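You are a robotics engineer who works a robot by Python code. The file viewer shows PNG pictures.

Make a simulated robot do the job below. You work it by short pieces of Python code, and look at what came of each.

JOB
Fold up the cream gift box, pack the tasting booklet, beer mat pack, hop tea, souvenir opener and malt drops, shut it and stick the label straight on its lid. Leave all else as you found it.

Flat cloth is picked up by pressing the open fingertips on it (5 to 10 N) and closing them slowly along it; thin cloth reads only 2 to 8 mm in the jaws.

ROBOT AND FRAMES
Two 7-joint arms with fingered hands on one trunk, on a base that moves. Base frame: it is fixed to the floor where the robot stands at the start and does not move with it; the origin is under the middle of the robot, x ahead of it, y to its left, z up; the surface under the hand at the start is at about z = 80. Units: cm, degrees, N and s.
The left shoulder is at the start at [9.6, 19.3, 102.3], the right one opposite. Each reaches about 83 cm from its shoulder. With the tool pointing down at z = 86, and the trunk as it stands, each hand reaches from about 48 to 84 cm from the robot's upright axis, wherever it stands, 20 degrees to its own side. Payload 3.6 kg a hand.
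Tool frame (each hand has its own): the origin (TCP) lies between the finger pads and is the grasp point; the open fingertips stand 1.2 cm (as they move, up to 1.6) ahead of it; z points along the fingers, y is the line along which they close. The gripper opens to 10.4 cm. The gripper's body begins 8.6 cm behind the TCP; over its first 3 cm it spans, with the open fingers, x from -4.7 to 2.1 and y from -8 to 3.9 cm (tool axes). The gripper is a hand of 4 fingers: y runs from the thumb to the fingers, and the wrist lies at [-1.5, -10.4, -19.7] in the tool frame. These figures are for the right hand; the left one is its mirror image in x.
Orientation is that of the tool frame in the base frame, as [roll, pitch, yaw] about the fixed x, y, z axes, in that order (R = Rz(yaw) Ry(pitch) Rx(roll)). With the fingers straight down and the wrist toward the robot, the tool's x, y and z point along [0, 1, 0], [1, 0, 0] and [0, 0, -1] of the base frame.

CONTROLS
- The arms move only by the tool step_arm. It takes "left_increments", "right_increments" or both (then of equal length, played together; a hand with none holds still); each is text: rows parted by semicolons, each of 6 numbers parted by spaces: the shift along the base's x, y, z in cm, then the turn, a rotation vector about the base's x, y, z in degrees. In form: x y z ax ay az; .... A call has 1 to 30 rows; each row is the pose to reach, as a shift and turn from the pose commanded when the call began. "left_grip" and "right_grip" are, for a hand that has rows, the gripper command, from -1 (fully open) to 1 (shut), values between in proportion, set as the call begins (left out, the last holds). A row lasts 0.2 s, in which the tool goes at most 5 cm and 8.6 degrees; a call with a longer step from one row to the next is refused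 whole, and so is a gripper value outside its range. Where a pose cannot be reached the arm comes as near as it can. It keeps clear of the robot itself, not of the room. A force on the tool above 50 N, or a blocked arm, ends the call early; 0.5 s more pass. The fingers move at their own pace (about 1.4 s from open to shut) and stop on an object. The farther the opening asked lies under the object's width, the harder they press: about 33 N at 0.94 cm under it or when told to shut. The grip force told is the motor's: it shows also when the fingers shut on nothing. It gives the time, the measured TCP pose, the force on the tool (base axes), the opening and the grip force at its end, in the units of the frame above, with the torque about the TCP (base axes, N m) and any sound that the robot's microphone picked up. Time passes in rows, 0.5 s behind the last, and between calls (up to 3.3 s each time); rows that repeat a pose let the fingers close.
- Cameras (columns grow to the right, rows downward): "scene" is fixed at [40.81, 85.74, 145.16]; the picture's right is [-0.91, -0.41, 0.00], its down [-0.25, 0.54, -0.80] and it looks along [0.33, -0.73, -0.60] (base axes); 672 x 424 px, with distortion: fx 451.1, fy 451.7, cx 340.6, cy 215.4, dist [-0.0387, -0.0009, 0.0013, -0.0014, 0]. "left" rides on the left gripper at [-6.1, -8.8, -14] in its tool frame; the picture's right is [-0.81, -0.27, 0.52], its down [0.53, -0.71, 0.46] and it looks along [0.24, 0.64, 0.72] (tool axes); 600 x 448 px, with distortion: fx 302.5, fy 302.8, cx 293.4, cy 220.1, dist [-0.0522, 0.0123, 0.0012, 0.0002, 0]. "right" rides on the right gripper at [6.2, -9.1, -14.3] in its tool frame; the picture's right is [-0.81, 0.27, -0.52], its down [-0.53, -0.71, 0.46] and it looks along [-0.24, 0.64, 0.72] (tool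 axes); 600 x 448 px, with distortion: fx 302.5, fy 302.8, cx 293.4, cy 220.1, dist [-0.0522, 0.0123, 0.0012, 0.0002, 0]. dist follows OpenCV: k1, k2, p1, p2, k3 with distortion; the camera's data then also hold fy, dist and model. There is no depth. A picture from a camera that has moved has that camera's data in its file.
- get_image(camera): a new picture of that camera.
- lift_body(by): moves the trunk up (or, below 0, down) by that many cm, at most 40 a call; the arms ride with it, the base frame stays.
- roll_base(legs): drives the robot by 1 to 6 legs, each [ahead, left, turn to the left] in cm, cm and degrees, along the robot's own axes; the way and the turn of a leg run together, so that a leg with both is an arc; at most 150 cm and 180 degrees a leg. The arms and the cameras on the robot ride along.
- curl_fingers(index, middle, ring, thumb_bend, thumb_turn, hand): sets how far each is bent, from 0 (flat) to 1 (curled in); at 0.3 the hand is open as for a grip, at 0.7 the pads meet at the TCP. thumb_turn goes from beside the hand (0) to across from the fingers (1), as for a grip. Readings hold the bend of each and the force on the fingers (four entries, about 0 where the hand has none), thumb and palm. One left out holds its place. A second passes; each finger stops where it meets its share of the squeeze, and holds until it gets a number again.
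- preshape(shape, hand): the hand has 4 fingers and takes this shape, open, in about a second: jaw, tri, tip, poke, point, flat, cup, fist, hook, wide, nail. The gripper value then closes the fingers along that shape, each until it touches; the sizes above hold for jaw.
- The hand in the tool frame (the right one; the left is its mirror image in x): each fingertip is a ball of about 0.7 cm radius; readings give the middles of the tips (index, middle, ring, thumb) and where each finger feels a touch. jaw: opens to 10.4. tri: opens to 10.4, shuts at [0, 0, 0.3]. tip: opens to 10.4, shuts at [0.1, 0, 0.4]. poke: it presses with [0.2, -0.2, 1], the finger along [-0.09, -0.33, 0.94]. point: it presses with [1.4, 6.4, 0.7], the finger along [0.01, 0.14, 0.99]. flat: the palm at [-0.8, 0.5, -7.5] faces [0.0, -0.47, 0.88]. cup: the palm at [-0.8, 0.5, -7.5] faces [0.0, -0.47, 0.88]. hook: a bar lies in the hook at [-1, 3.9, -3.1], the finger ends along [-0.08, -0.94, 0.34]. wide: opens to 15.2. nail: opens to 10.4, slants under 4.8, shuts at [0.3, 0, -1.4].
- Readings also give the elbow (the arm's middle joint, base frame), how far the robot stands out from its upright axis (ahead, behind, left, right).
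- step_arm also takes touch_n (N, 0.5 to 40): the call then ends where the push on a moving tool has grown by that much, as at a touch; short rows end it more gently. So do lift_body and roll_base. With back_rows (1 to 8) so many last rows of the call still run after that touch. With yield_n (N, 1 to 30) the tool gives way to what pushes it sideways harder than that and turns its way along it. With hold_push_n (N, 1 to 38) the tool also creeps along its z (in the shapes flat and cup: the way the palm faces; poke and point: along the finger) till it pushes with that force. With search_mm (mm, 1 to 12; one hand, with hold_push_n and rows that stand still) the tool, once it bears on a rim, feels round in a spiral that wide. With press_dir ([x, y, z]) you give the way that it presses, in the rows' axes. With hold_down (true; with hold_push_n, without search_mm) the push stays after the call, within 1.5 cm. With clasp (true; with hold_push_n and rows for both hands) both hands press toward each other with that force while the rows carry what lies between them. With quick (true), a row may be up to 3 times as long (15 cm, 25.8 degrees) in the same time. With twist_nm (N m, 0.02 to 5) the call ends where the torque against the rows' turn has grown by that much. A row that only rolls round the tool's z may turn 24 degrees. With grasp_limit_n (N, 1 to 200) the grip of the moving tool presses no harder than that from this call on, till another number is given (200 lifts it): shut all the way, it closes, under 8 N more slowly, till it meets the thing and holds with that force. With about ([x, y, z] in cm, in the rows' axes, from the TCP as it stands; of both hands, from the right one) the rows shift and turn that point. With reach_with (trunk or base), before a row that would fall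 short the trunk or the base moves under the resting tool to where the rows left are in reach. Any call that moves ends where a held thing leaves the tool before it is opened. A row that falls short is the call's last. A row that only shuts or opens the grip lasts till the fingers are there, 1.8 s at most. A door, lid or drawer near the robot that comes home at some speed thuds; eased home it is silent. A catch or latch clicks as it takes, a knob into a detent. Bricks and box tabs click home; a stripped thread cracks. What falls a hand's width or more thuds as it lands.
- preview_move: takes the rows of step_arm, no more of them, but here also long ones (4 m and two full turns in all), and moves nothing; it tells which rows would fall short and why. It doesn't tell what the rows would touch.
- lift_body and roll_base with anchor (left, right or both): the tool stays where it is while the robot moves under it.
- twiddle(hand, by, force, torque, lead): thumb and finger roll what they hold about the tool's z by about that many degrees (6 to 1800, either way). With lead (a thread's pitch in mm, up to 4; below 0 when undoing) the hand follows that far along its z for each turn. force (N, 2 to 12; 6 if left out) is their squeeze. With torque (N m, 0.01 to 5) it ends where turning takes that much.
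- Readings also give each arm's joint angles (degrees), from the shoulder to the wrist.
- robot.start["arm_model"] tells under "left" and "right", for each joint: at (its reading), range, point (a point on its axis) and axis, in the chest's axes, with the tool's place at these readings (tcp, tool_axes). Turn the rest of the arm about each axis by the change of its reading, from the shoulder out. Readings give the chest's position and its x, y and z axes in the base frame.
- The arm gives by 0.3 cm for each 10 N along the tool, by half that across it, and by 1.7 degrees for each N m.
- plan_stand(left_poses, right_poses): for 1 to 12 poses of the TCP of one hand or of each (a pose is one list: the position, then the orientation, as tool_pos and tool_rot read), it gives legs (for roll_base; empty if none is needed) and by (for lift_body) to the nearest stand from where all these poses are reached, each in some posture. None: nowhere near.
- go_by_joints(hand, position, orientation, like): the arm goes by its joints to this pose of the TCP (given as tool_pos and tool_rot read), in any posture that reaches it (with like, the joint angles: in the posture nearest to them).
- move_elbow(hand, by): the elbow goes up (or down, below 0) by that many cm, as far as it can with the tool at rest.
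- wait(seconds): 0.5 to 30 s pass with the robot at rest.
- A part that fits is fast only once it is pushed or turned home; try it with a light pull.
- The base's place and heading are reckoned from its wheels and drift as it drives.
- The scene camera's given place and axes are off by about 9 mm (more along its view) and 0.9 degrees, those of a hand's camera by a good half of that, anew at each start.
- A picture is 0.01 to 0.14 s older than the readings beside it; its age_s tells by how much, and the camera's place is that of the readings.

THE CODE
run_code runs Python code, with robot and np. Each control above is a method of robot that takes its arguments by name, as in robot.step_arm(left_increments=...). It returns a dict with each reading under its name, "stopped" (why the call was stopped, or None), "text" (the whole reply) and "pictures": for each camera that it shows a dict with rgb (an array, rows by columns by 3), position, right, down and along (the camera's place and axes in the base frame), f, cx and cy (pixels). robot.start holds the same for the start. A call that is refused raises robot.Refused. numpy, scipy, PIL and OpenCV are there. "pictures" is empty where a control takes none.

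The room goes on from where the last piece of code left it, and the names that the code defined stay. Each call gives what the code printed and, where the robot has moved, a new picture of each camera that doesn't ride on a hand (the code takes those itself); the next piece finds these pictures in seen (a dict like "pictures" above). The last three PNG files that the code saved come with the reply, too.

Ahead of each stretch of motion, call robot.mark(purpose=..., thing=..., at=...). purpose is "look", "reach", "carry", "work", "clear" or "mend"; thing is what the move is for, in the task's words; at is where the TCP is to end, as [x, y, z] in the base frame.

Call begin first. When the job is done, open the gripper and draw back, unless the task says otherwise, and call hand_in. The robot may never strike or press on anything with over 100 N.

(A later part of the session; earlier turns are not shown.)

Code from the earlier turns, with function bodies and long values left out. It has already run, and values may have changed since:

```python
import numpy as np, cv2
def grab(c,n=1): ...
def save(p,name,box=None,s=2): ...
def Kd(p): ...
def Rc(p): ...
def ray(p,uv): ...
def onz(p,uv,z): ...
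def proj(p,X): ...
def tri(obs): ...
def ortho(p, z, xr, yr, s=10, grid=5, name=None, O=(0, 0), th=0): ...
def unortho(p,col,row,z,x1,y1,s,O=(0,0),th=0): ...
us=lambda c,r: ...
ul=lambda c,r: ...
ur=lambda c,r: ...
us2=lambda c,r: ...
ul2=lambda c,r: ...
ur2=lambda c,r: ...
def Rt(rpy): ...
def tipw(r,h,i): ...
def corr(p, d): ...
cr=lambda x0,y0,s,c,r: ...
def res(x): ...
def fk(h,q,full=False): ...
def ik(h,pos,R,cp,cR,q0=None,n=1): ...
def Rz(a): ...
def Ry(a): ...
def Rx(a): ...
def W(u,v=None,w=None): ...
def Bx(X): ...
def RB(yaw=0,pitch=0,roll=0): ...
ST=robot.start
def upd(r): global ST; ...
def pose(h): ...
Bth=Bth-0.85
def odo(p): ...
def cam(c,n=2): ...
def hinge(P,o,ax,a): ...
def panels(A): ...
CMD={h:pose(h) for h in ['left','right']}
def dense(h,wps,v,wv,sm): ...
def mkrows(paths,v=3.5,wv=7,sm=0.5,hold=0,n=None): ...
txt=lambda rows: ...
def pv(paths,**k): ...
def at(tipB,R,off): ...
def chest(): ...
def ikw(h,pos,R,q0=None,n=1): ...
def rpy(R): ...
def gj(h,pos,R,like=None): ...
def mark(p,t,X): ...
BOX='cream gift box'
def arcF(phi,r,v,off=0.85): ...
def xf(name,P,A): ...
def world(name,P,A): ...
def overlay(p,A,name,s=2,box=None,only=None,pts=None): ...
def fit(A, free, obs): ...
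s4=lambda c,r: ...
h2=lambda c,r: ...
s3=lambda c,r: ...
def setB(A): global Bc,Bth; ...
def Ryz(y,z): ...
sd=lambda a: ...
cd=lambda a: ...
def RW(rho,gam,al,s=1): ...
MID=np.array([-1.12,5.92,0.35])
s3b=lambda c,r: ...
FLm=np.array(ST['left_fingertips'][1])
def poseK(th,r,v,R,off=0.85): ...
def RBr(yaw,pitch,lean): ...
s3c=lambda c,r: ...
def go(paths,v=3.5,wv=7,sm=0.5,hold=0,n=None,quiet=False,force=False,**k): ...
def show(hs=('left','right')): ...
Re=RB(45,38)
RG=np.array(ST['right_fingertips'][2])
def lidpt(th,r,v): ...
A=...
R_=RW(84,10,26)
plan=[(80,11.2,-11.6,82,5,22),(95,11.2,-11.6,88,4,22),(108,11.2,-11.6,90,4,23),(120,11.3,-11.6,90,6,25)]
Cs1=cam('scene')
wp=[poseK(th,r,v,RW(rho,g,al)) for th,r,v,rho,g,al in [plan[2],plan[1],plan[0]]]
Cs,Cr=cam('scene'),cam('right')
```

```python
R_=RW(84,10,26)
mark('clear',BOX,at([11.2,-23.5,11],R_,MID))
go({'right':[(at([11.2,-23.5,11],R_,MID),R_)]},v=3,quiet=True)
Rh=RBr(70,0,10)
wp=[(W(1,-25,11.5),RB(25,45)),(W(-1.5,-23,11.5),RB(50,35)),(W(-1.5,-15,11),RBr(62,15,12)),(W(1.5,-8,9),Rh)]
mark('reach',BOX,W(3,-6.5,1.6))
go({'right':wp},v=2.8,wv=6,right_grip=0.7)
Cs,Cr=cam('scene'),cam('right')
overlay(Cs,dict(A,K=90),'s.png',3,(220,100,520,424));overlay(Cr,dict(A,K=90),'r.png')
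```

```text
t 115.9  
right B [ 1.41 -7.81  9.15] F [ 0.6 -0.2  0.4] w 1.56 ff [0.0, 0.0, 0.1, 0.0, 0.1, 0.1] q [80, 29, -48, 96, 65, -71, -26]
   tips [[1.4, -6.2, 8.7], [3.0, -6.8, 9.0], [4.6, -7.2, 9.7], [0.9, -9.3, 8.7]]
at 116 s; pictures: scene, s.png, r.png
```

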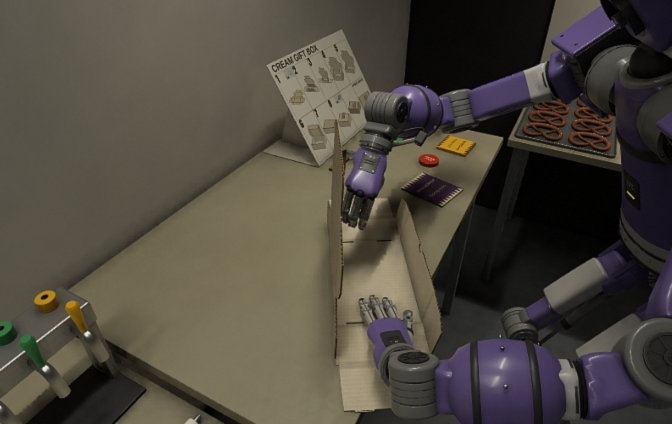

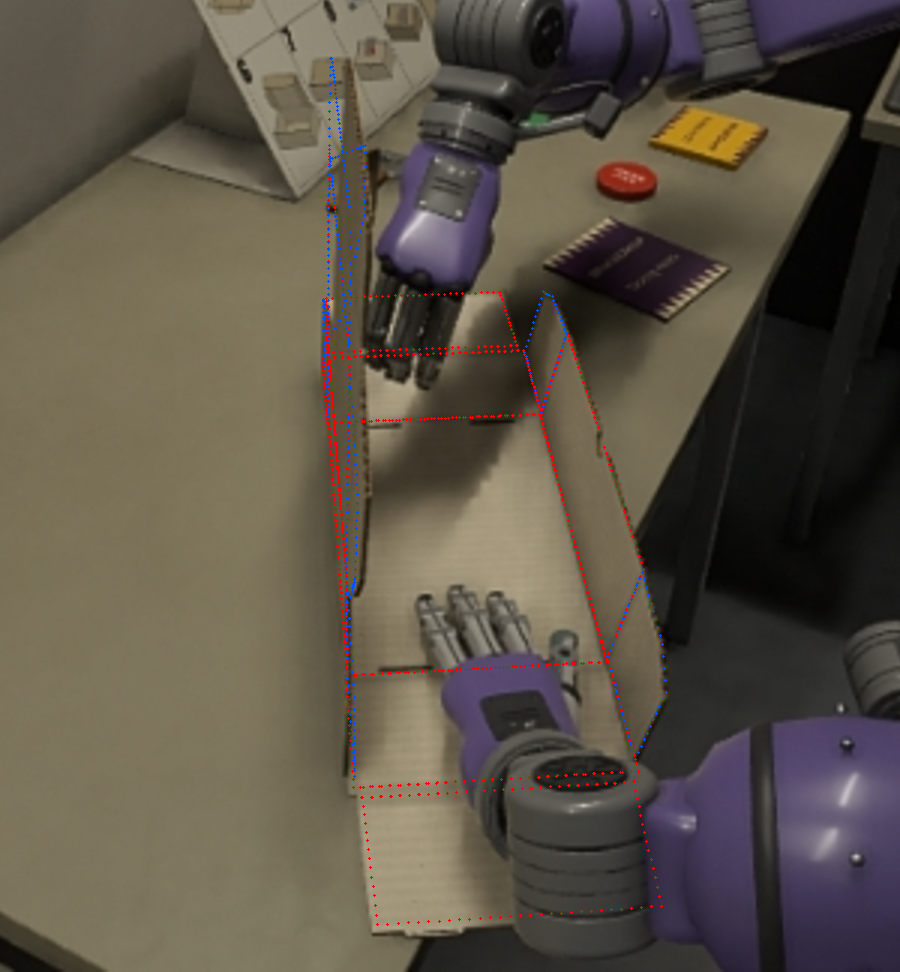

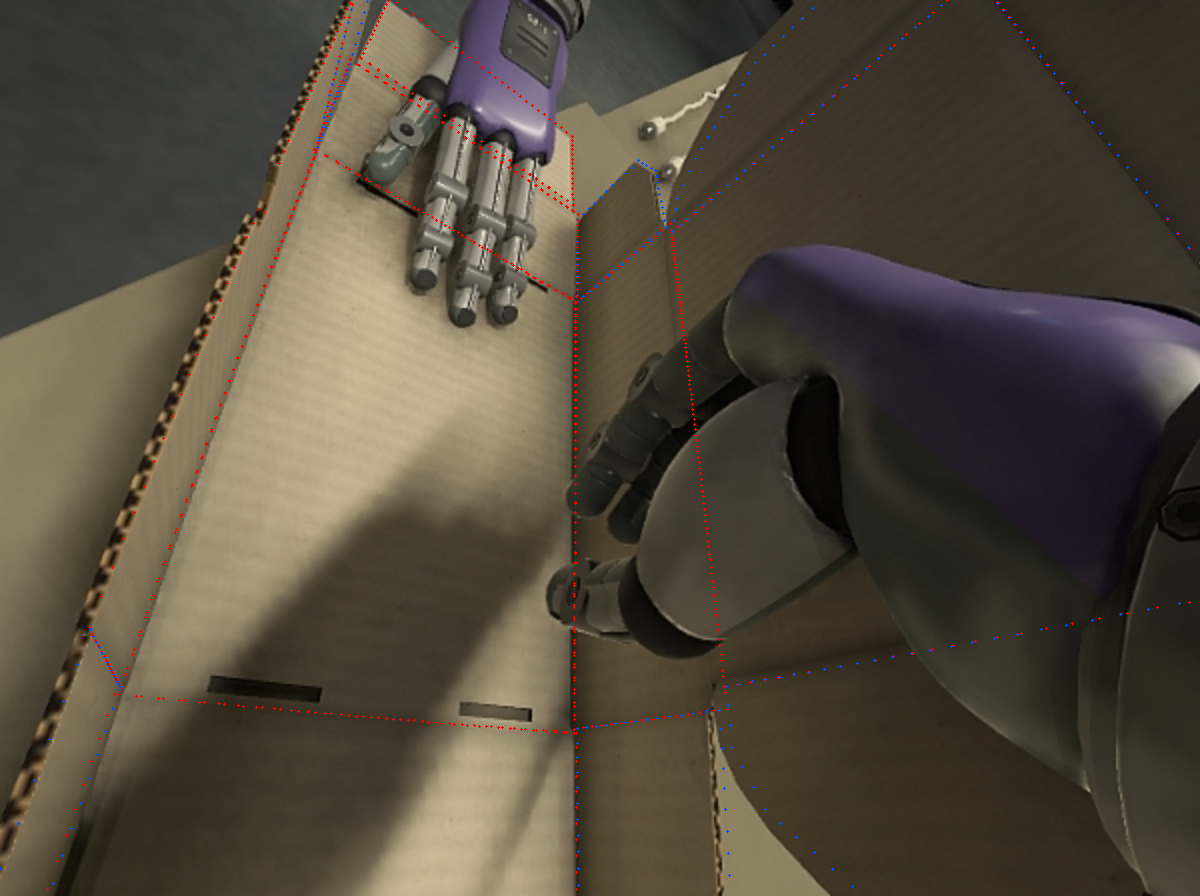

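```python
A.update(K=92,lid=1)
go({'right':[(W(2.6,-6.5,3.5),Rh),(W(2.6,-6.5,1.75),Rh,0.8)]},v=2,quiet=True)
mark('work',BOX,W(2.6,-6.5,1.5))
go({'right':[CMD['right']]},hold=4,hold_push_n=20,hold_down=True,press_dir=[0,0,-1])
CMD['left']=pose('left');pL,RL=CMD['left'];Rf=RB(-80,10)
wp=[(pL+[0,0,3.5],RL),(at([-2,9,8],Rf,FLm),Rf),(at([-4,11,17],RB(-60,15),FLm),RB(-60,15))]
mark('clear',BOX,wp[-1][0])
go({'left':wp},v=3)
upd(robot.preshape(shape='jaw',hand='left'));show()
Cs=cam('scene');overlay(Cs,A,'s.png',3,(220,100,520,424))
```

```text
right off by 0.19 0.8
t 119.2  
right B [ 2.56 -6.33  1.82] F [-2.6 -2.3 21.6] w 1.56 ff [0.0, 0.0, 0.0, 0.0, 21.8, 0.1] q [76, 25, -51, 87, 61, -62, -32]
   tips [[2.6, -4.7, 1.4], [4.2, -5.3, 1.7], [5.7, -5.7, 2.4], [2.1, -7.8, 1.4]]
left off by 1.16 2.9
t 122.3  
left B [-9.67 19.13 11.76] F [-0.2  0.2 -1. ] w 0.0 ff [0.1, 0.0, 0.0, 0.1, 0.0, 0.0] q [71, 82, -51, 117, 110, -42, -39]
   tips [[-6.3, 10.8, 16.1], [-3.9, 11.0, 15.9], [-2.3, 12.9, 16.3], [-10.9, 13.2, 17.6]]
t 123.2  
left B [-9.71 19.12 11.72] F [0.1 0.4 0. ] w 9.99 ff [0.0, 0.0, 0.0, 0.0, 0.1, 0.1] q [71, 82, -51, 117, 110, -42, -39]
   tips [[-7.2, 13.7, 12.7], [-5.8, 14.5, 12.5], [-4.3, 15.2, 13.0], [-13.2, 23.0, 10.2]]
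right B [ 2.72 -6.38  1.89] F [-3.1 -3.2 20.5] w 1.65 ff [0.1, 0.0, 0.0, 0.0, 19.6, 0.0] q [76, 25, -51, 87, 61, -62, -32]
   tips [[2.8, -4.8, 1.5], [4.3, -5.4, 1.7], [5.9, -5.8, 2.4], [2.2, -7.8, 1.6]]
at 123 s; pictures: scene, s.png
```

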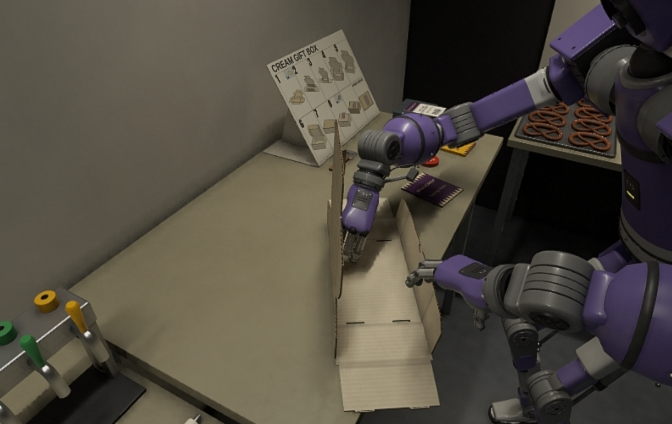

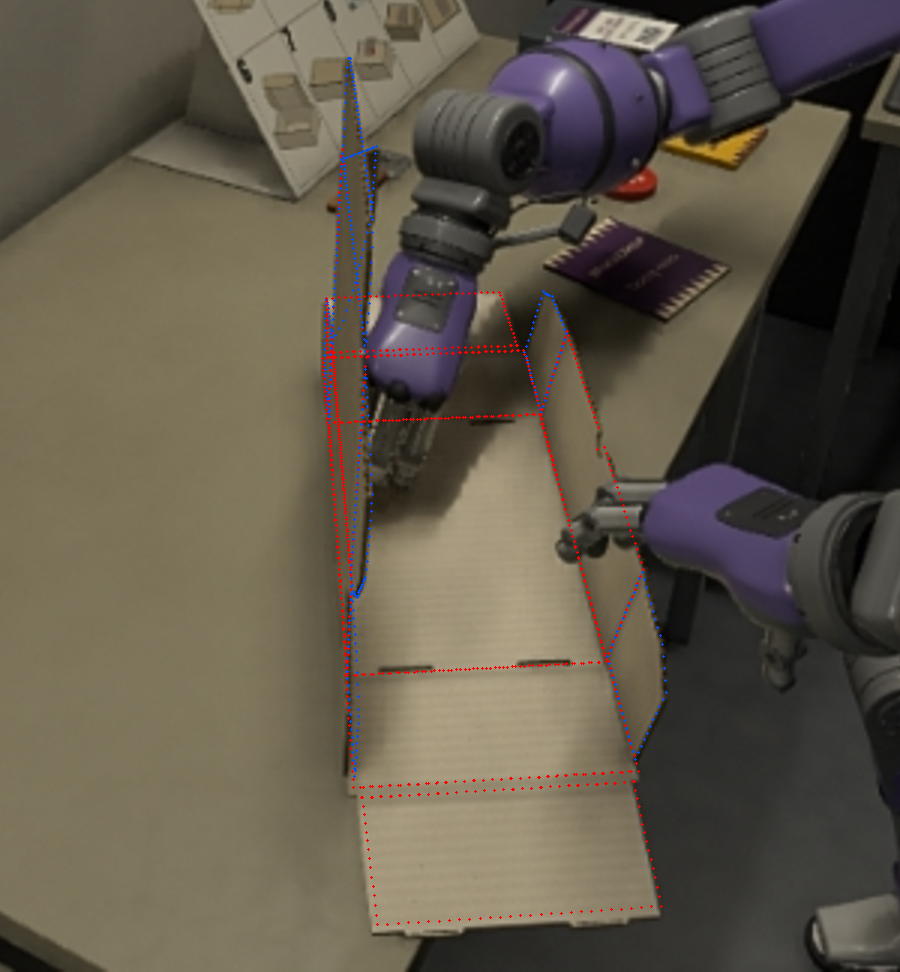

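```python
Rl=RB(-40,42);LR=np.array([2.7,1.6,0.03])
CMD['left']=pose('left')
wp=[(W(-14.5,16,12),RB(-48,28)),(W(-16,9,8),Rl),(W(-14.5,6,5),Rl)]
mark('reach',BOX,wp[-1][0])
go({'left':wp},v=2.2,wv=5,left_grip=0.7)
LR=np.array(ST['left_fingertips'][2]);print(ST['left_fingertips'])
wp=[(at(arcF(phi,6.1,7.3,0.95),Rl,LR),Rl) for phi in [80,95,110,124,137]]
mark('work',BOX,wp[-1][0])
go({'left':wp},v=1.4,hold=3);show(['right'])
Cs1=cam('scene')
wp=[(at(arcF(phi,6.1,7.3,0.95),Rl,LR),Rl) for phi in [120,102,85]]+[(W(-14,8,5),Rl),(W(-14,15.5,4),RB(-50,42))]
mark('reach',BOX,wp[-1][0])
go({'left':wp},v=2.2)
Cs,Cr=cam('scene'),cam('right')
overlay(Cs1,dict(A,F=137),'s1.png',2,(220,100,520,424));overlay(Cs,dict(A,F=90),'s.png',3,(220,100,520,424));overlay(Cr,dict(A,F=90),'r.png')
```

```text
t 126.1  
left B [-14.55   6.03   4.86] F [0.9 0.8 0.1] w 1.61 ff [0.0, 0.0, 0.0, 0.0, 0.0, 0.1] q [45, 71, -67, 134, 119, 28, -72]
   tips [[-13.9, 4.7, 5.5], [-12.8, 6.0, 5.5], [-11.9, 7.4, 5.8], [-15.3, 6.6, 3.6]]
[[-0.6, 1.45, 0.4], [1.14, 1.48, 0.41], [2.72, 1.5, 0.11], [-0.04, -1.57, 0.32]]
t 127.0 stopped in row 2 (right hand): the held thing left the tool; the commanded pose is now the measured one ['stopped in row 2 (right hand): the held thing left the tool; the commanded pose is now the measured one']
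left B [-14.37   6.2    5.17] F [-0.3  0.   0.3] w 1.61 ff [0.0, 0.0, 0.0, 0.0, 0.0, 0.0] q [46, 71, -67, 134, 120, 28, -72]
   tips [[-13.7, 4.9, 5.8], [-12.6, 6.2, 5.9], [-11.7, 7.5, 6.1], [-15.1, 6.8, 3.9]]
Traceback (most recent call last):
  File "code51", line 10, in <module>
    go({'left':wp},v=1.4,hold=3);show(['right'])
    ~~^^^^^^^^^^^^^^^^^^^^^^^^^^
  File "code45", line 10, in go
    raise RuntimeError('stopped: '+r['stopped'])
RuntimeError: stopped: stopped in row 2 (right hand): the held thing left the tool; the commanded pose is now the measured one
at 127 s; pictures: scene
```

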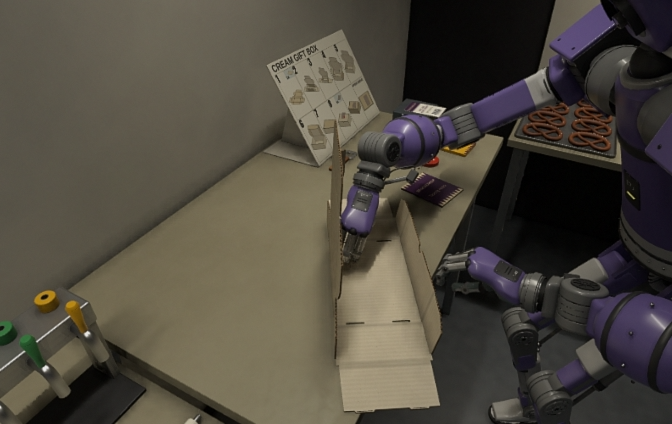

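```python
show(['right']);print(ST['right_bend'],ST['right_grasp_force'],ST['right_touch'] if 'right_touch' in ST else None)
overlay(cam('right'),A,'r.png')
```

```text
t 127.0 stopped in row 2 (right hand): the held thing left the tool; the commanded pose is now the measured one ['stopped in row 2 (right hand): the held thing left the tool; the commanded pose is now the measured one']
right B [ 2.82 -6.21  1.46] F [-1.8 -0.9 19.4] w 1.44 ff [10.4, 0.0, 0.0, 0.1, 9.6, 0.1] q [75, 25, -50, 86, 62, -61, -33]
   tips [[2.6, -5.2, 1.2], [4.4, -5.3, 1.3], [6.0, -5.6, 2.0], [2.7, -6.7, 1.5]]
[0.71, 0.64, 0.64, 0.65, 1.0] 0.0 [[0.97, 0.8, 0.91], None, None, [0.28, -0.76, 1.02]]
at 127 s; pictures: r.png
```

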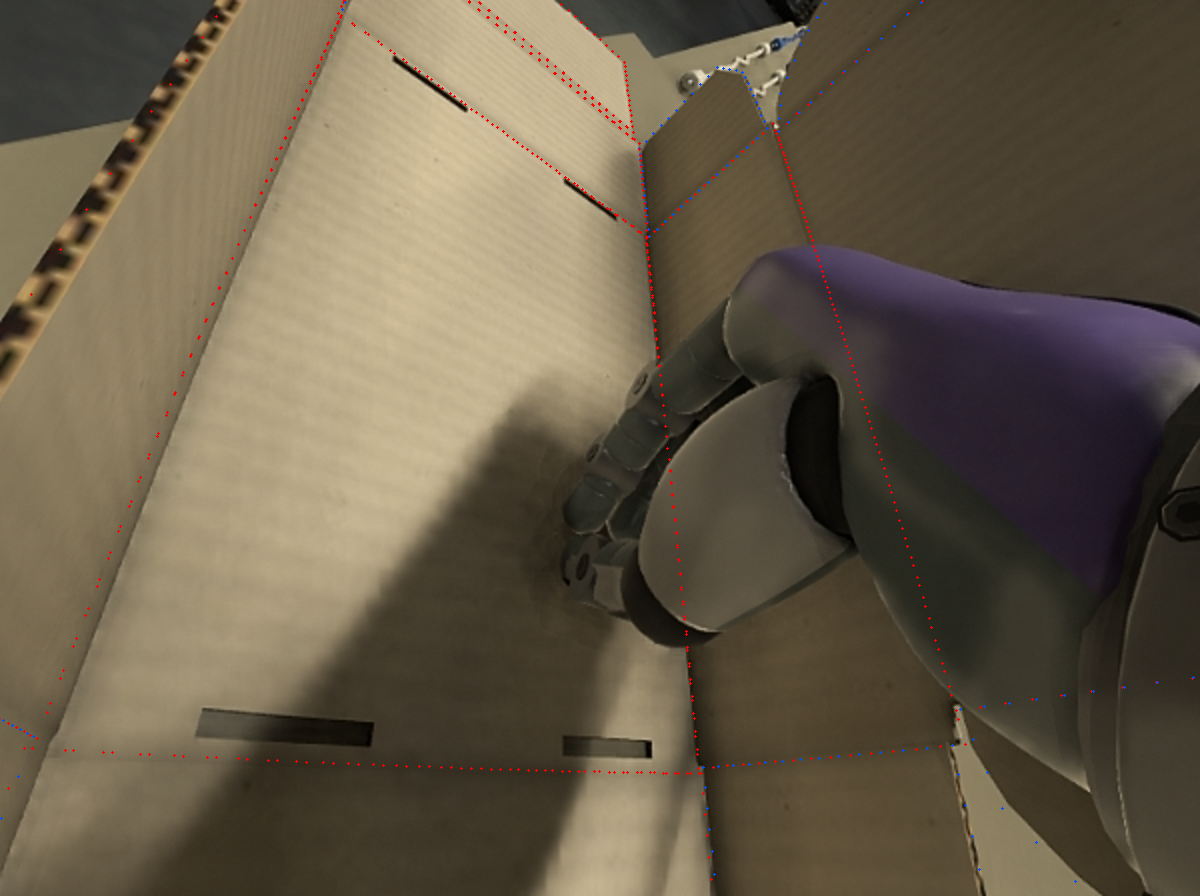

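```python
wp=[(at(arcF(phi,6.1,7.3,0.95),Rl,LR),Rl) for phi in [80,95,110,124,137]]
mark('work',BOX,wp[-1][0])
go({'left':wp},v=1.4,hold=3);show(['right'])
Cs1=cam('scene')
wp=[(at(arcF(phi,6.1,7.3,0.95),Rl,LR),Rl) for phi in [120,102,85]]+[(W(-14,8,5),Rl),(W(-14,15.5,4),RB(-50,42))]
mark('reach',BOX,wp[-1][0])
go({'left':wp},v=2.2)
Cs,Cr=cam('scene'),cam('right')
overlay(Cs1,dict(A,F=137),'s1.png',2,(220,100,520,424));overlay(Cs,dict(A,F=90),'s.png',3,(220,100,520,424));overlay(Cr,dict(A,F=90),'r.png')
```

```text
t 129.7  
left B [-6.86  5.91  4.22] F [-5.1 -0.1  1.8] w 1.6 ff [0.0, 0.0, 4.8, 0.0, 0.0, 0.0] q [55, 63, -66, 121, 127, 19, -74]
   tips [[-6.2, 4.6, 4.9], [-5.1, 5.9, 4.9], [-4.3, 7.2, 5.2], [-7.6, 6.5, 2.9]]
t 129.7  
right B [ 2.79 -6.06  1.86] F [ 3.4  0.5 21.4] w 1.46 ff [0.0, 0.0, 0.1, 0.0, 21.8, 0.0] q [76, 25, -51, 87, 61, -62, -33]
   tips [[2.8, -4.5, 1.5], [4.4, -5.1, 1.7], [5.9, -5.5, 2.4], [2.5, -7.8, 1.4]]
t 132.7  
left B [-13.98  15.35   3.84] F [-0.1  0.3 -0.1] w 1.62 ff [0.0, 0.1, 0.1, 0.1, 0.0, 0.1] q [46, 84, -66, 119, 49, 26, 5]
   tips [[-13.6, 13.9, 4.5], [-12.2, 15.0, 4.5], [-11.2, 16.4, 4.8], [-14.6, 16.1, 2.6]]
at 133 s; pictures: scene, s1.png, s.png, r.png
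```

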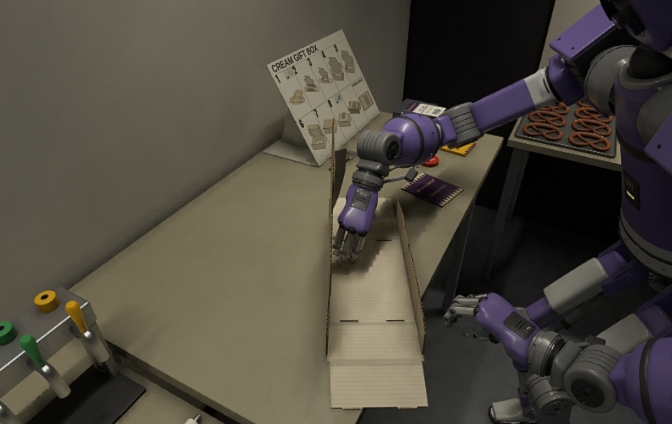

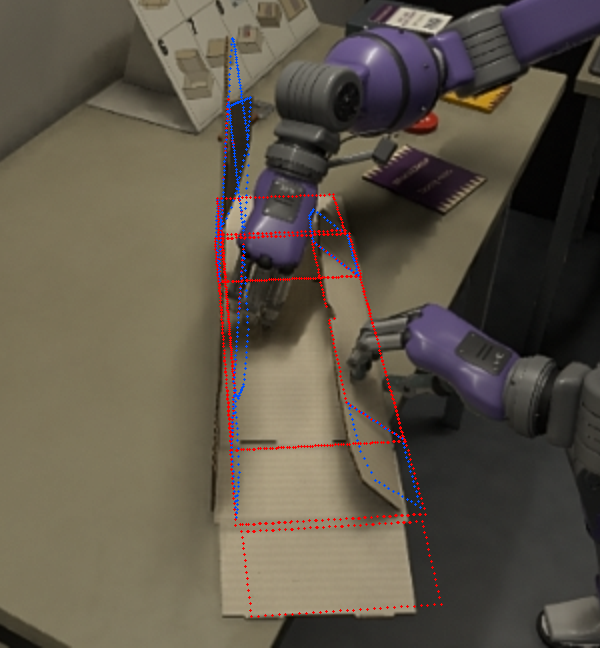

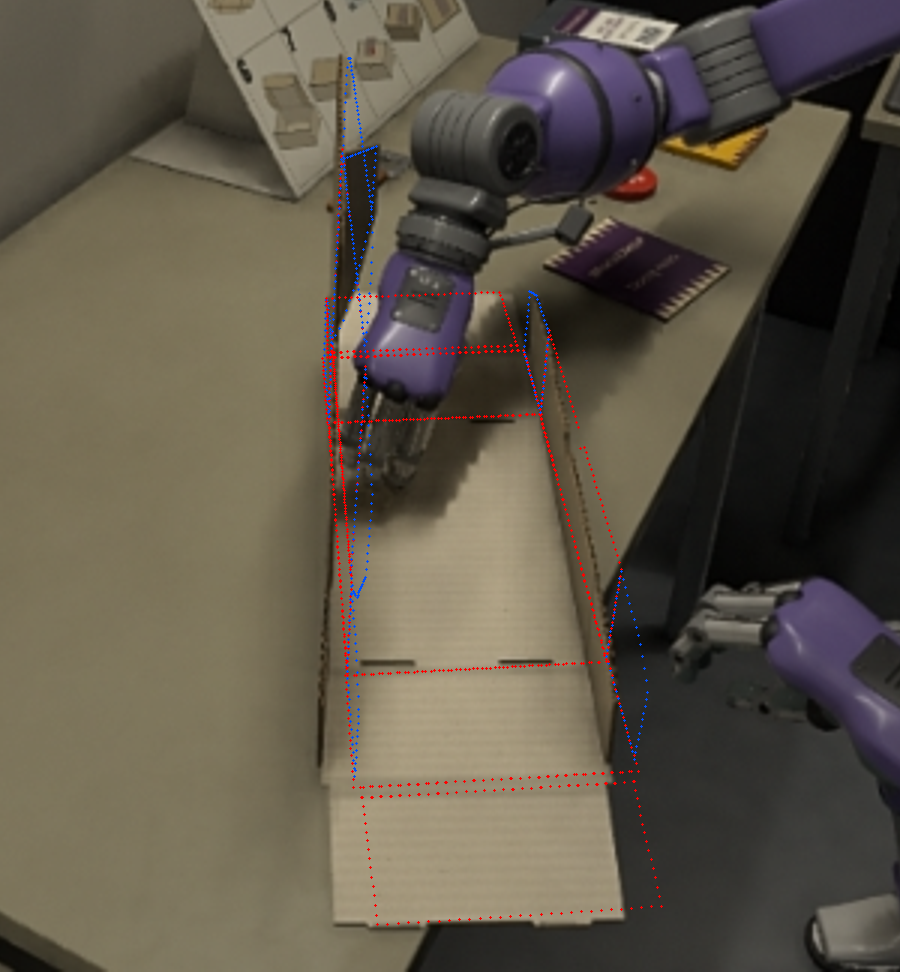

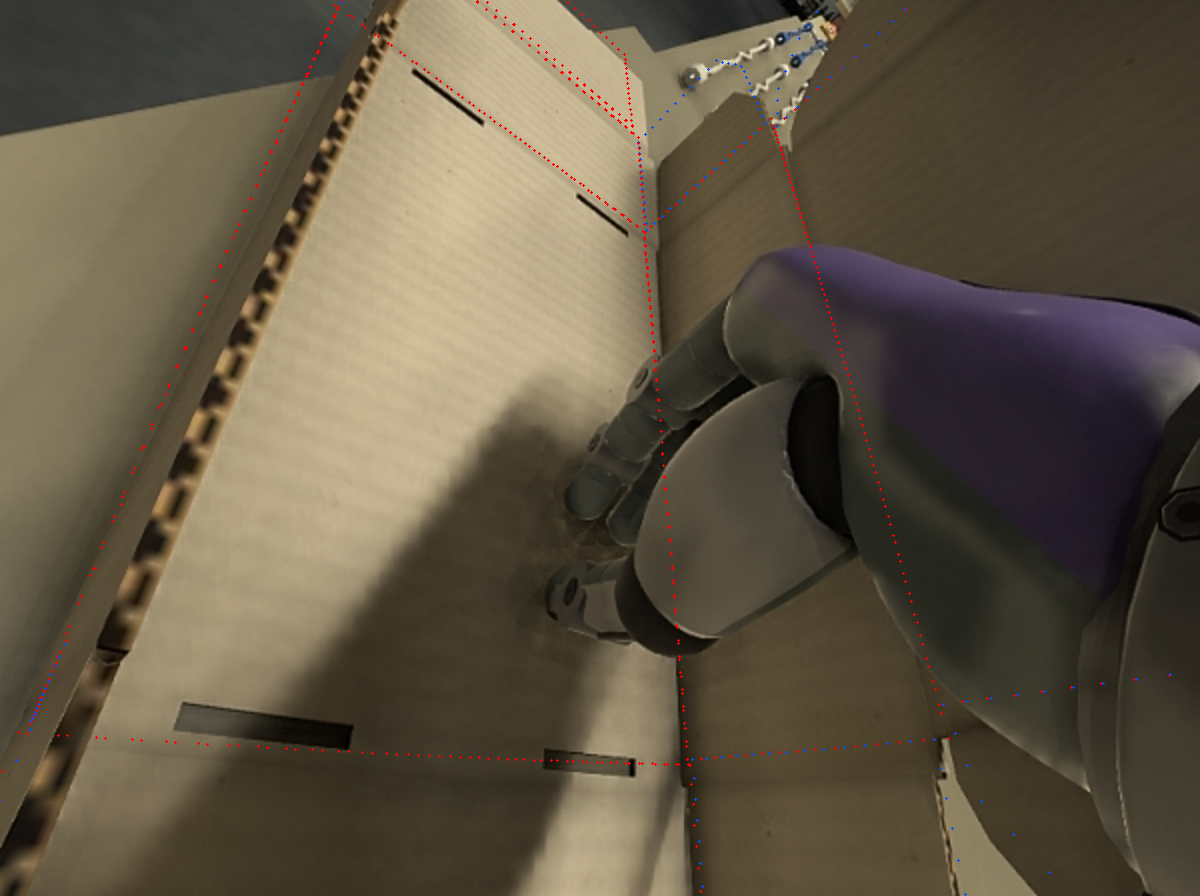

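```python
A.update(F=90,yaw=24)
obs=[(Cs,'base',(4.2,11.48),s3c(388,663)),(Cs,'base',(-4.2,11.48),s3c(526,661)),(Cs,'bL',(7.35,28.35),s3c(333,921)),(Cs,'bL',(-7.35,28.35),s3c(624,917)),(Cs,'eFL',(-8.25,19.33),s3c(610,763)),(Cs,'eKL',(8.15,19.33),s3c(320,766)),(Cs,'tuck',(38.3,-9.3),s3c(341,55)),(Cs,'eFR',(-14.1,-19.33),s3c(533,297)),(Cs,'F',(-15.8,-1),s3c(565,425)),
(Cr,'base',(4.2,11.48),h2(602,214)),(Cr,'base',(-4.2,11.48),h2(448,96)),(Cr,'base',(4.2,-11.48),h2(589,763)),(Cr,'base',(-4.2,-11.48),h2(264,726)),(Cr,'lid',(15.8,11.1),h2(790,150)),(Cr,'eKL',(14,19.33),h2(733,92)),(Cr,'F',(-15.8,-11.8),h2(113,655)),(Cr,'F',(-15.8,-1),h2(392,15)),(Cr,'lid',(15.8,-11.1),h2(945,738))]
A=fit(A,['x','y','z','yaw','K','F','lid'],obs);setB(A);show()
def earpt(e,r,front,s,w,off=0.95):
    f=-1 if front else 1
    return np.array([f*(7.95-r*sd(e)+off*cd(e)),s*(11.8+r*cd(e)+off*sd(e)),w])
def poseEar(e,r,front,s,w,R,tips,off=0.95):
    f=-1 if front else 1;m=np.array([f*cd(e),s*sd(e),0])
    rel=np.array(tips)@(Rz(-Bth)@R).T;i=np.argmin(rel@m)
    c=earpt(e,r,front,s,0,off)-rel[i];c[2]=w
    return (W(c),R),i
LT=np.array(ST['left_fingertips'])
for front,yaw in [(True,-55),(False,-70)]:
    R_=RB(yaw,45)
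    print([(e,Bx(poseEar(e,5.6,front,1,3.4,R_,LT)[0][0]).round(1).tolist(),poseEar(e,5.6,front,1,3.4,R_,LT)[1]) for e in [0,25,50,75,100,120,138]])
    for e in [0,138]: ikw('left',*poseEar(e,5.6,front,1,3.4,R_,LT)[0])
```

```text
{'x': 62.86, 'y': 21.4, 'z': 79.84, 'yaw': 24.34, 'K': 90.33, 'F': 93.1, 'lid': 2.01} res [ 1.3 -0.4  0.9 -0.5  3.3 -1.8  1.3 -2.5  0.3 -0.2  3.7  0.9 -0.   0.5
 -0.5 -1.2  0.4  1.6 -0.5  1.4 -0.9  2.1  0.1  1.1  0.9  1.8 -0.1  3.9
  0.6 -1.  -0.  -2.7  1.6 -0.3 -1.   0.8]
t 132.7  
left B [-15.11  15.02   3.84] F [-0.1  0.3 -0.1] w 1.62 ff [0.0, 0.1, 0.1, 0.1, 0.0, 0.1] q [46, 84, -66, 119, 49, 26, 5]
   tips [[-14.6, 13.6, 4.5], [-13.3, 14.8, 4.5], [-12.3, 16.2, 4.8], [-15.8, 15.7, 2.6]]
right B [ 2.79 -5.88  1.87] F [ 4.  -1.1 20.9] w 1.49 ff [0.0, 0.1, 0.1, 0.0, 20.8, 0.0] q [76, 25, -51, 86, 61, -62, -33]
   tips [[2.7, -4.3, 1.5], [4.3, -4.9, 1.7], [5.9, -5.1, 2.4], [2.4, -7.3, 1.5]]
[(0, [-11.8, 16.6, 3.4], np.int64(2)), (25, [-9.3, 16.5, 3.4], np.int64(2)), (50, [-6.0, 16.6, 3.4], np.int64(1)), (75, [-3.0, 15.6, 3.4], np.int64(0)), (100, [-2.5, 13.2, 3.4], np.int64(0)), (120, [-2.9, 11.2, 3.4], np.int64(0)), (138, [-3.8, 9.7, 3.4], np.int64(0))]
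left q [ 31.  73. -38. 104.   3.  34.  49.] err 0.0 margin 40 elbowB [-46.  44.  25.] wristB [-23.  35.  10.]
left q [ 55.  59. -54.  97. -11.  25.  64.] err 0.0 margin 47 elbowB [-39.  40.  20.] wristB [-15.  28.  10.]
[(0, [9.2, 16.6, 3.4], np.int64(3)), (25, [6.6, 18.7, 3.4], np.int64(0)), (50, [4.4, 17.6, 3.4], np.int64(0)), (75, [2.9, 15.6, 3.4], np.int64(0)), (100, [2.4, 13.2, 3.4], np.int64(0)), (120, [1.1, 10.7, 3.4], np.int64(1)), (138, [0.5, 8.2, 3.4], np.int64(2))]
left q [ 89.  25. -52.  12. -36.  83.  68.] err 0.91 margin 10 elbowB [-22.  26.  23.] wristB [ 2. 37. 11.]
left q [ 71.  47. -60.  73. -24.  49.  75.] err 0.0 margin 66 elbowB [-32.  36.  19.] wristB [-5. 29. 10.]
at 133 s; pictures: none, as the robot has not moved
```

```python
Rk=RB(-55,38);Rk2=RB(-65,42)
wp=[(W(-13.5,22.5,4.5),RB(-50,42)),(W(-3,23.5,4.5),Rk),(W(8,23,4),Rk),(W(11,21.5,3.6),Rk),(W(10.8,17.2,3.4),Rk)]
mark('reach',BOX,wp[-1][0])
go({'left':wp},v=3.2,sm=0.35)
wp=[(W(9,17.2,3.4),Rk)]+[poseEar(e,5.4,False,1,3.4,R_,LT)[0] for e,R_ in [(30,Rk),(52,Rk),(75,RB(-58,40)),(100,Rk2),(120,Rk2),(139,Rk2)]]
print([Bx(p[0]).round(1).tolist() for p in wp])
mark('work',BOX,wp[-1][0])
go({'left':wp},v=1.4,hold=3)
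Cr1=cam('right')
wp=[poseEar(e,5.4,False,1,3.4,Rk2,LT)[0] for e in [118,95]]+[(W(1,17,3.8),Rk2),(W(-2,22.5,4.2),RB(-55,42))]
mark('clear',BOX,wp[-1][0])
go({'left':wp},v=2.2);show(['right'])
Cs,Cr=cam('scene'),cam('right');A['eKL']=90
overlay(Cr1,dict(A,eKL=139),'r1.png',2,(150,0,450,200));overlay(Cs,A,'s.png',3,(270,200,470,424));overlay(Cr,A,'r.png',2,(150,0,450,200))
```

```text
t 135.8  
left B [10.74 16.79  3.28] F [ 0.2  0.2 -0.7] w 1.62 ff [0.1, 0.1, 0.1, 0.1, 0.1, 0.1] q [87, 42, -72, 48, -18, 48, 77]
   tips [[11.0, 15.3, 3.8], [12.5, 16.3, 3.9], [13.7, 17.5, 4.2], [10.1, 17.6, 2.1]]
[[9.0, 17.2, 3.4], [5.8, 18.4, 3.4], [4.0, 17.4, 3.4], [2.8, 15.6, 3.4], [2.4, 13.3, 3.4], [1.2, 10.7, 3.4], [0.7, 8.1, 3.4]]
t 139.6  
left B [0.71 8.15 3.48] F [-2.7  4.   1.1] w 1.55 ff [0.1, 0.0, 4.1, 0.1, 0.0, 0.0] q [78, 52, -73, 80, -14, 37, 71]
   tips [[0.8, 6.6, 4.2], [2.3, 7.4, 4.2], [3.7, 8.5, 4.5], [0.3, 9.1, 2.1]]
t 142.3  
left B [-2.02 22.27  4.24] F [ 0.1  0.5 -0.2] w 1.61 ff [0.0, 0.0, 0.0, 0.1, 0.0, 0.0] q [68, 67, -66, 79, -4, 45, 64]
   tips [[-1.7, 20.8, 4.9], [-0.3, 21.8, 4.9], [1.0, 22.9, 5.3], [-2.6, 23.1, 2.9]]
t 142.3  
right B [ 2.46 -5.83  1.8 ] F [-1.  -4.7 19.5] w 1.61 ff [0.0, 0.0, 0.0, 0.1, 19.4, 0.1] q [76, 25, -51, 87, 61, -62, -32]
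   tips [[2.4, -4.2, 1.4], [4.0, -4.8, 1.6], [5.6, -5.2, 2.3], [2.1, -7.2, 1.4]]
at 142 s; pictures: scene, r1.png, s.png, r.png
```

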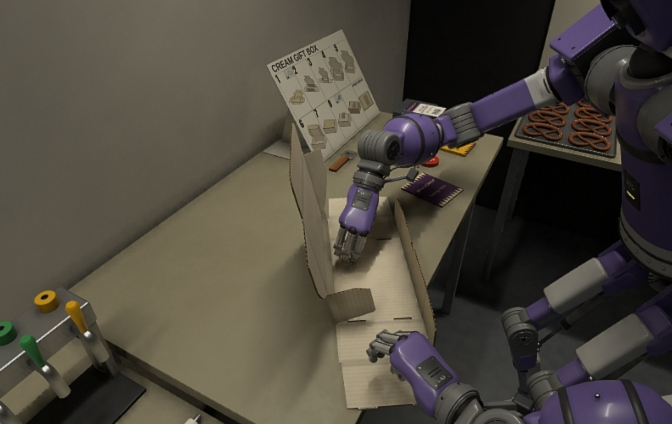

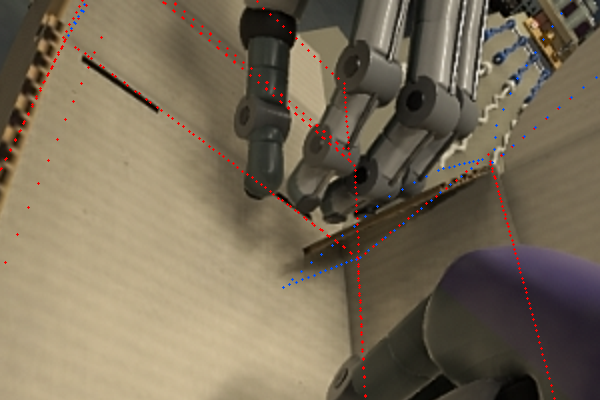

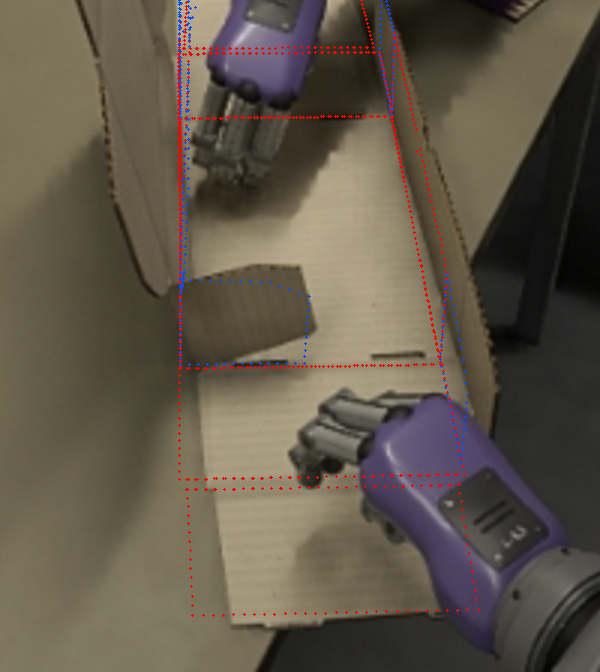

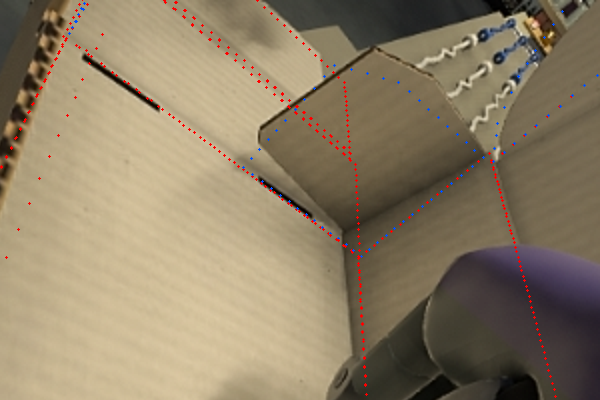

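```python
s3d=lambda c,r:cr(270,200,3,c,r);h2b=lambda c,r:cr(150,0,2,c,r)
A.update(K=76,yaw=28,eKL=88)
obs=[(Cs,'base',(-4.2,11.48),s3d(398,355)),(Cs,'bL',(7.35,28.35),s3d(231,625)),(Cs,'sL',(8.05,20),s3d(204,490)),(Cs,'eKL',(14,19.33),s3d(301,266)),(Cs,'eKL',(8.15,19.33),s3d(316,329)),(Cs,'F',(-15.8,-1),s3d(424,125)),(Cs,'eFL',(-14.1,19.33),s3d(496,375)),
(Cr,'base',(4.2,11.48),h2b(285,198)),(Cr,'base',(-4.2,11.48),h2b(121,83)),(Cr,'lid',(15.8,11.1),h2b(498,155)),(Cr,'eKL',(14,19.33),h2b(374,48)),(Cr,'eKL',(8.15,19.33),h2b(259,132)),(Cr,'F',(-15.8,-1),h2b(50,14))]
A=fit(A,['x','y','yaw','K','F','eKL'],obs);setB(A)
Rk=RB(-58,45)
wp=[(W(-8,23.5,3.6),Rk),(W(-12.8,21.5,3.0),Rk),(W(-12.8,16.6,2.8),Rk)]
mark('reach',BOX,wp[-1][0])
go({'left':wp},v=2.8,sm=0.35,quiet=True)
wp=[poseEar(e,5.5,True,1,2.8,Rk,LT)[0] for e in [5,28,52,75,98,119,137]]
print([Bx(p[0]).round(1).tolist() for p in wp])
mark('work',BOX,wp[-1][0])
go({'left':wp},v=1.4,hold=3)
Cr1=cam('right')
wp=[(W(-3.6,12.3,2.9),Rk),(W(-4,17,3.5),Rk),(W(-5,25,6),RB(-66,40))]
mark('clear',BOX,wp[-1][0])
go({'left':wp},v=2.2);show(['right'])
Cs,Cr,Cl=cam('scene'),cam('right'),cam('left');A['eFL']=90
overlay(Cr1,dict(A,eFL=137),'r1.png',2,(100,0,450,200));overlay(Cs,A,'s.png',3,(270,200,470,424));overlay(Cl,A,'l.png')
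```

```text
{'x': 62.39, 'y': 21.26, 'yaw': 28.18, 'K': 76.03, 'F': 89.95, 'eKL': 95.88} res [ 0.1  0.4  3.  -0.5  2.7 -0.9 -0.1  1.   1.3  1.6  1.2  0.   2.7  4.1
 -0.5  2.1  0.3  3.8 -2.1  5.8  1.6  0.  -3.6  1.1  1.1 -0.8]
[[-11.3, 16.7, 2.8], [-9.1, 16.4, 2.8], [-5.9, 16.5, 2.8], [-3.1, 15.6, 2.8], [-2.6, 13.4, 2.8], [-2.9, 11.4, 2.8], [-3.7, 9.9, 2.8]]
t 148.2  
left B [-3.7   9.86  2.84] F [-3.6  3.7  2.9] w 1.6 ff [0.0, 0.0, 5.1, 0.1, 0.0, 0.0] q [61, 62, -65, 99, 8, 23, 46]
   tips [[-3.5, 8.4, 3.6], [-2.0, 9.3, 3.6], [-0.8, 10.4, 3.9], [-4.2, 10.7, 1.4]]
t 150.5  
left B [-5.03 24.86  5.9 ] F [-0.7  0.6  0.4] w 1.61 ff [0.0, 0.0, 0.1, 0.1, 0.0, 0.0] q [70, 75, -70, 84, -5, 53, 65]
   tips [[-5.0, 23.3, 6.6], [-3.4, 24.1, 6.5], [-1.9, 24.8, 6.8], [-5.5, 25.9, 4.6]]
t 150.5  
right B [ 3.01 -6.15  1.87] F [ 3.7 -3.3 20. ] w 1.6 ff [1.9, 0.1, 0.0, 0.0, 18.6, 0.0] q [76, 25, -51, 86, 61, -62, -33]
   tips [[3.0, -4.5, 1.5], [4.6, -5.2, 1.7], [6.2, -5.8, 2.4], [2.5, -7.7, 1.5]]
at 150 s; pictures: scene, r1.png, s.png, l.png
```

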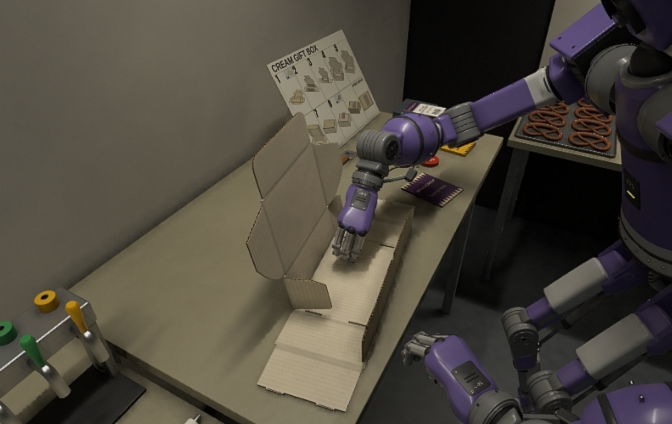

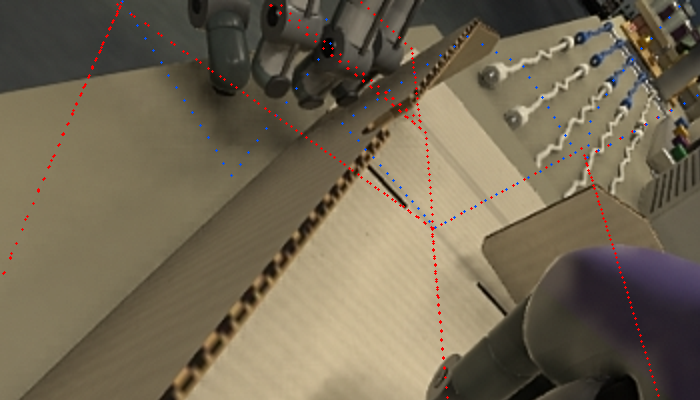

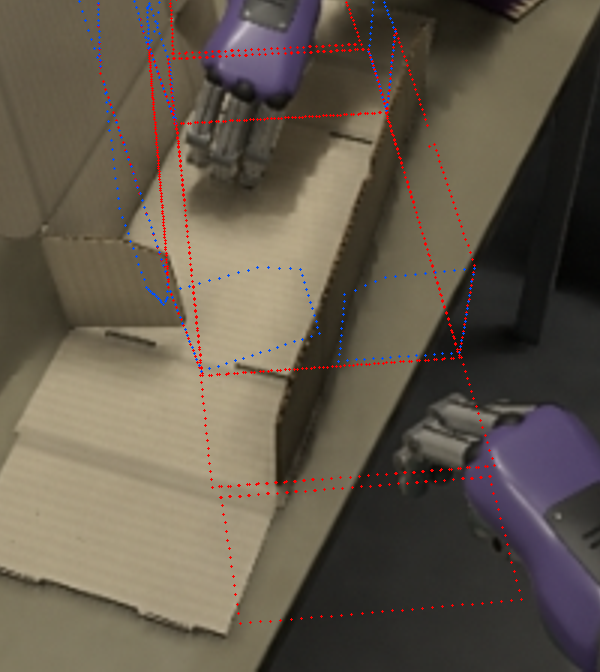

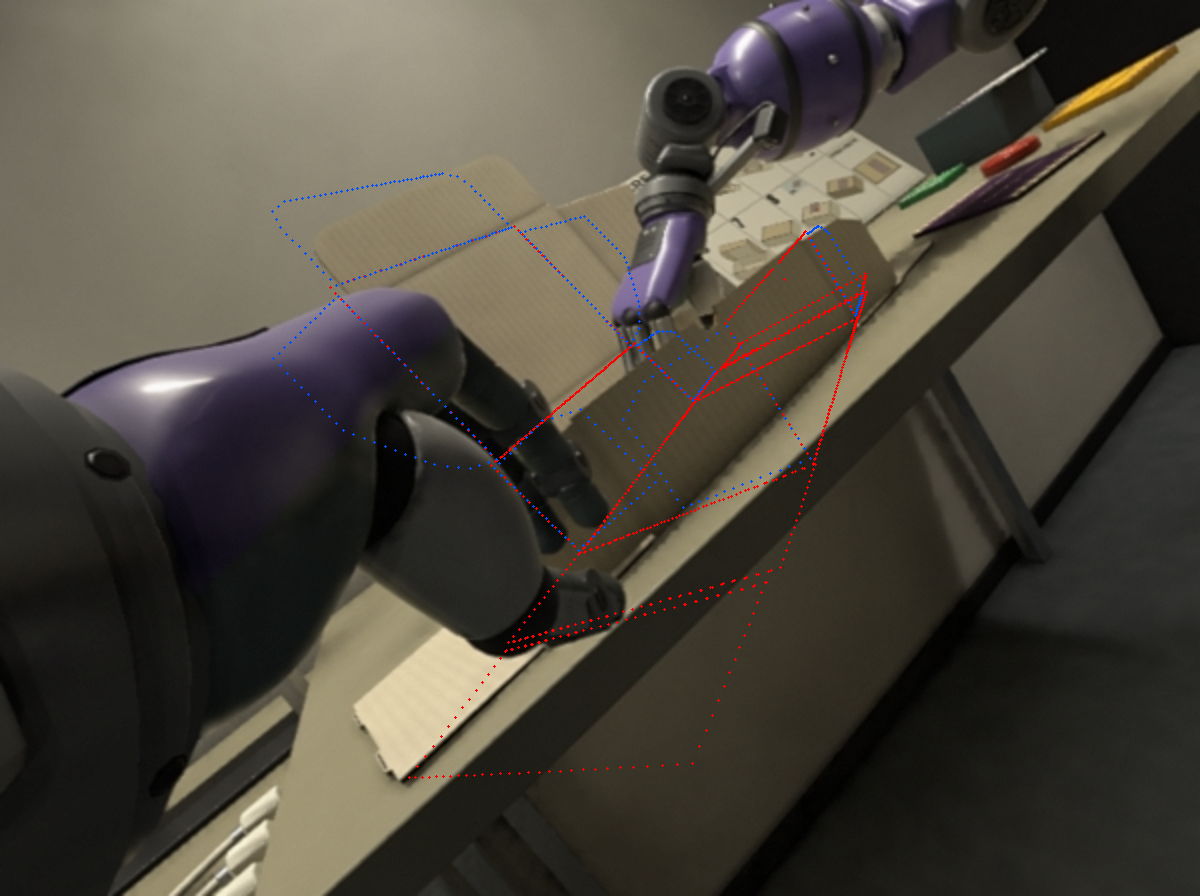

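```python
A.update(yaw=1,x=65,y=23,eFL=10)
obs=[(Cs,'base',(-4.2,11.48),s3d(263,372)),(Cs,'base',(4.2,11.48),s3d(130,338)),(Cs,'base',(-4.2,-11.48),s3d(350,138)),(Cs,'bL',(-7.35,28.35),s3d(228,633)),(Cs,'sL',(8.05,20),s3d(15,432)),(Cs,'eKL',(14,19.33),s3d(168,254)),(Cs,'eKL',(8.15,19.33),s3d(185,324)),(Cs,'eFL',(-8.25,19.33),s3d(281,493)),(Cs,'lid',(15.8,11.1),s3d(45,230)),(Cs,'F',(-15.8,-1),s3d(374,150)),
(Cl,'bL',(-7.35,28.35),h2(402,779)),(Cl,'bL',(7.35,28.35),h2(354,708)),(Cl,'F',(-15.8,-1),h2(718,303)),(Cl,'F',(-15.8,1),h2(697,318)),(Cl,'eFR',(-14.1,-19.33),h2(862,221)),(Cl,'bR',(-7.35,-28.35),h2(932,241)),(Cl,'lid',(31.25,-11.1),h2(553,203))]
A=fit(A,['x','y','yaw','K','F','eKL','eFL','lid'],obs);setB(A);show()
overlay(Cs,A,'s.png',3,(220,100,520,424));overlay(Cr,A,'r.png')
print(world('bR',[(-7.35,-28.35),(7.35,-28.35)],A).round(1),world('bL',[(-7.35,28.35),(7.35,28.35)],A).round(1))
```

```text
{'x': 65.96, 'y': 22.63, 'yaw': 5.54, 'K': 77.82, 'F': 88.18, 'eKL': 96.19, 'eFL': 2.39, 'lid': 2.88} res [-0.6 -1.   0.6 -0.4 -1.1 -0.5  0.5 -1.8  1.2 -1.9 -0.3 -0.1  0.9  0.2
  0.3 -2.7  0.1 -1.8  1.5  2.  -1.1  1.3 -0.5 -0.2 -0.6  1.   0.4  0.9
 -0.6 -0.7  0.4  2.7 -0.  -0. ]
t 150.5  
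left B [-17.9   19.99   5.9 ] F [-0.9  0.3  0.4] w 1.61 ff [0.0, 0.0, 0.1, 0.1, 0.0, 0.0] q [70, 75, -70, 84, -5, 53, 65]
   tips [[-17.3, 18.6, 6.6], [-16.1, 19.9, 6.5], [-15.0, 21.1, 6.8], [-18.7, 20.8, 4.6]]
right B [ 1.47 -5.54  1.87] F [ 4.7 -1.7 20. ] w 1.6 ff [1.9, 0.1, 0.0, 0.0, 18.6, 0.0] q [76, 25, -51, 86, 61, -62, -33]
   tips [[0.8, -4.0, 1.5], [2.6, -4.1, 1.7], [4.2, -4.0, 2.4], [1.6, -7.1, 1.5]]
[[61.4 -6.3 79.9]
 [76.  -4.9 79.9]] [[55.9 50.1 80.2]
 [70.5 51.6 80.2]]
at 150 s; pictures: s.png, r.png
```

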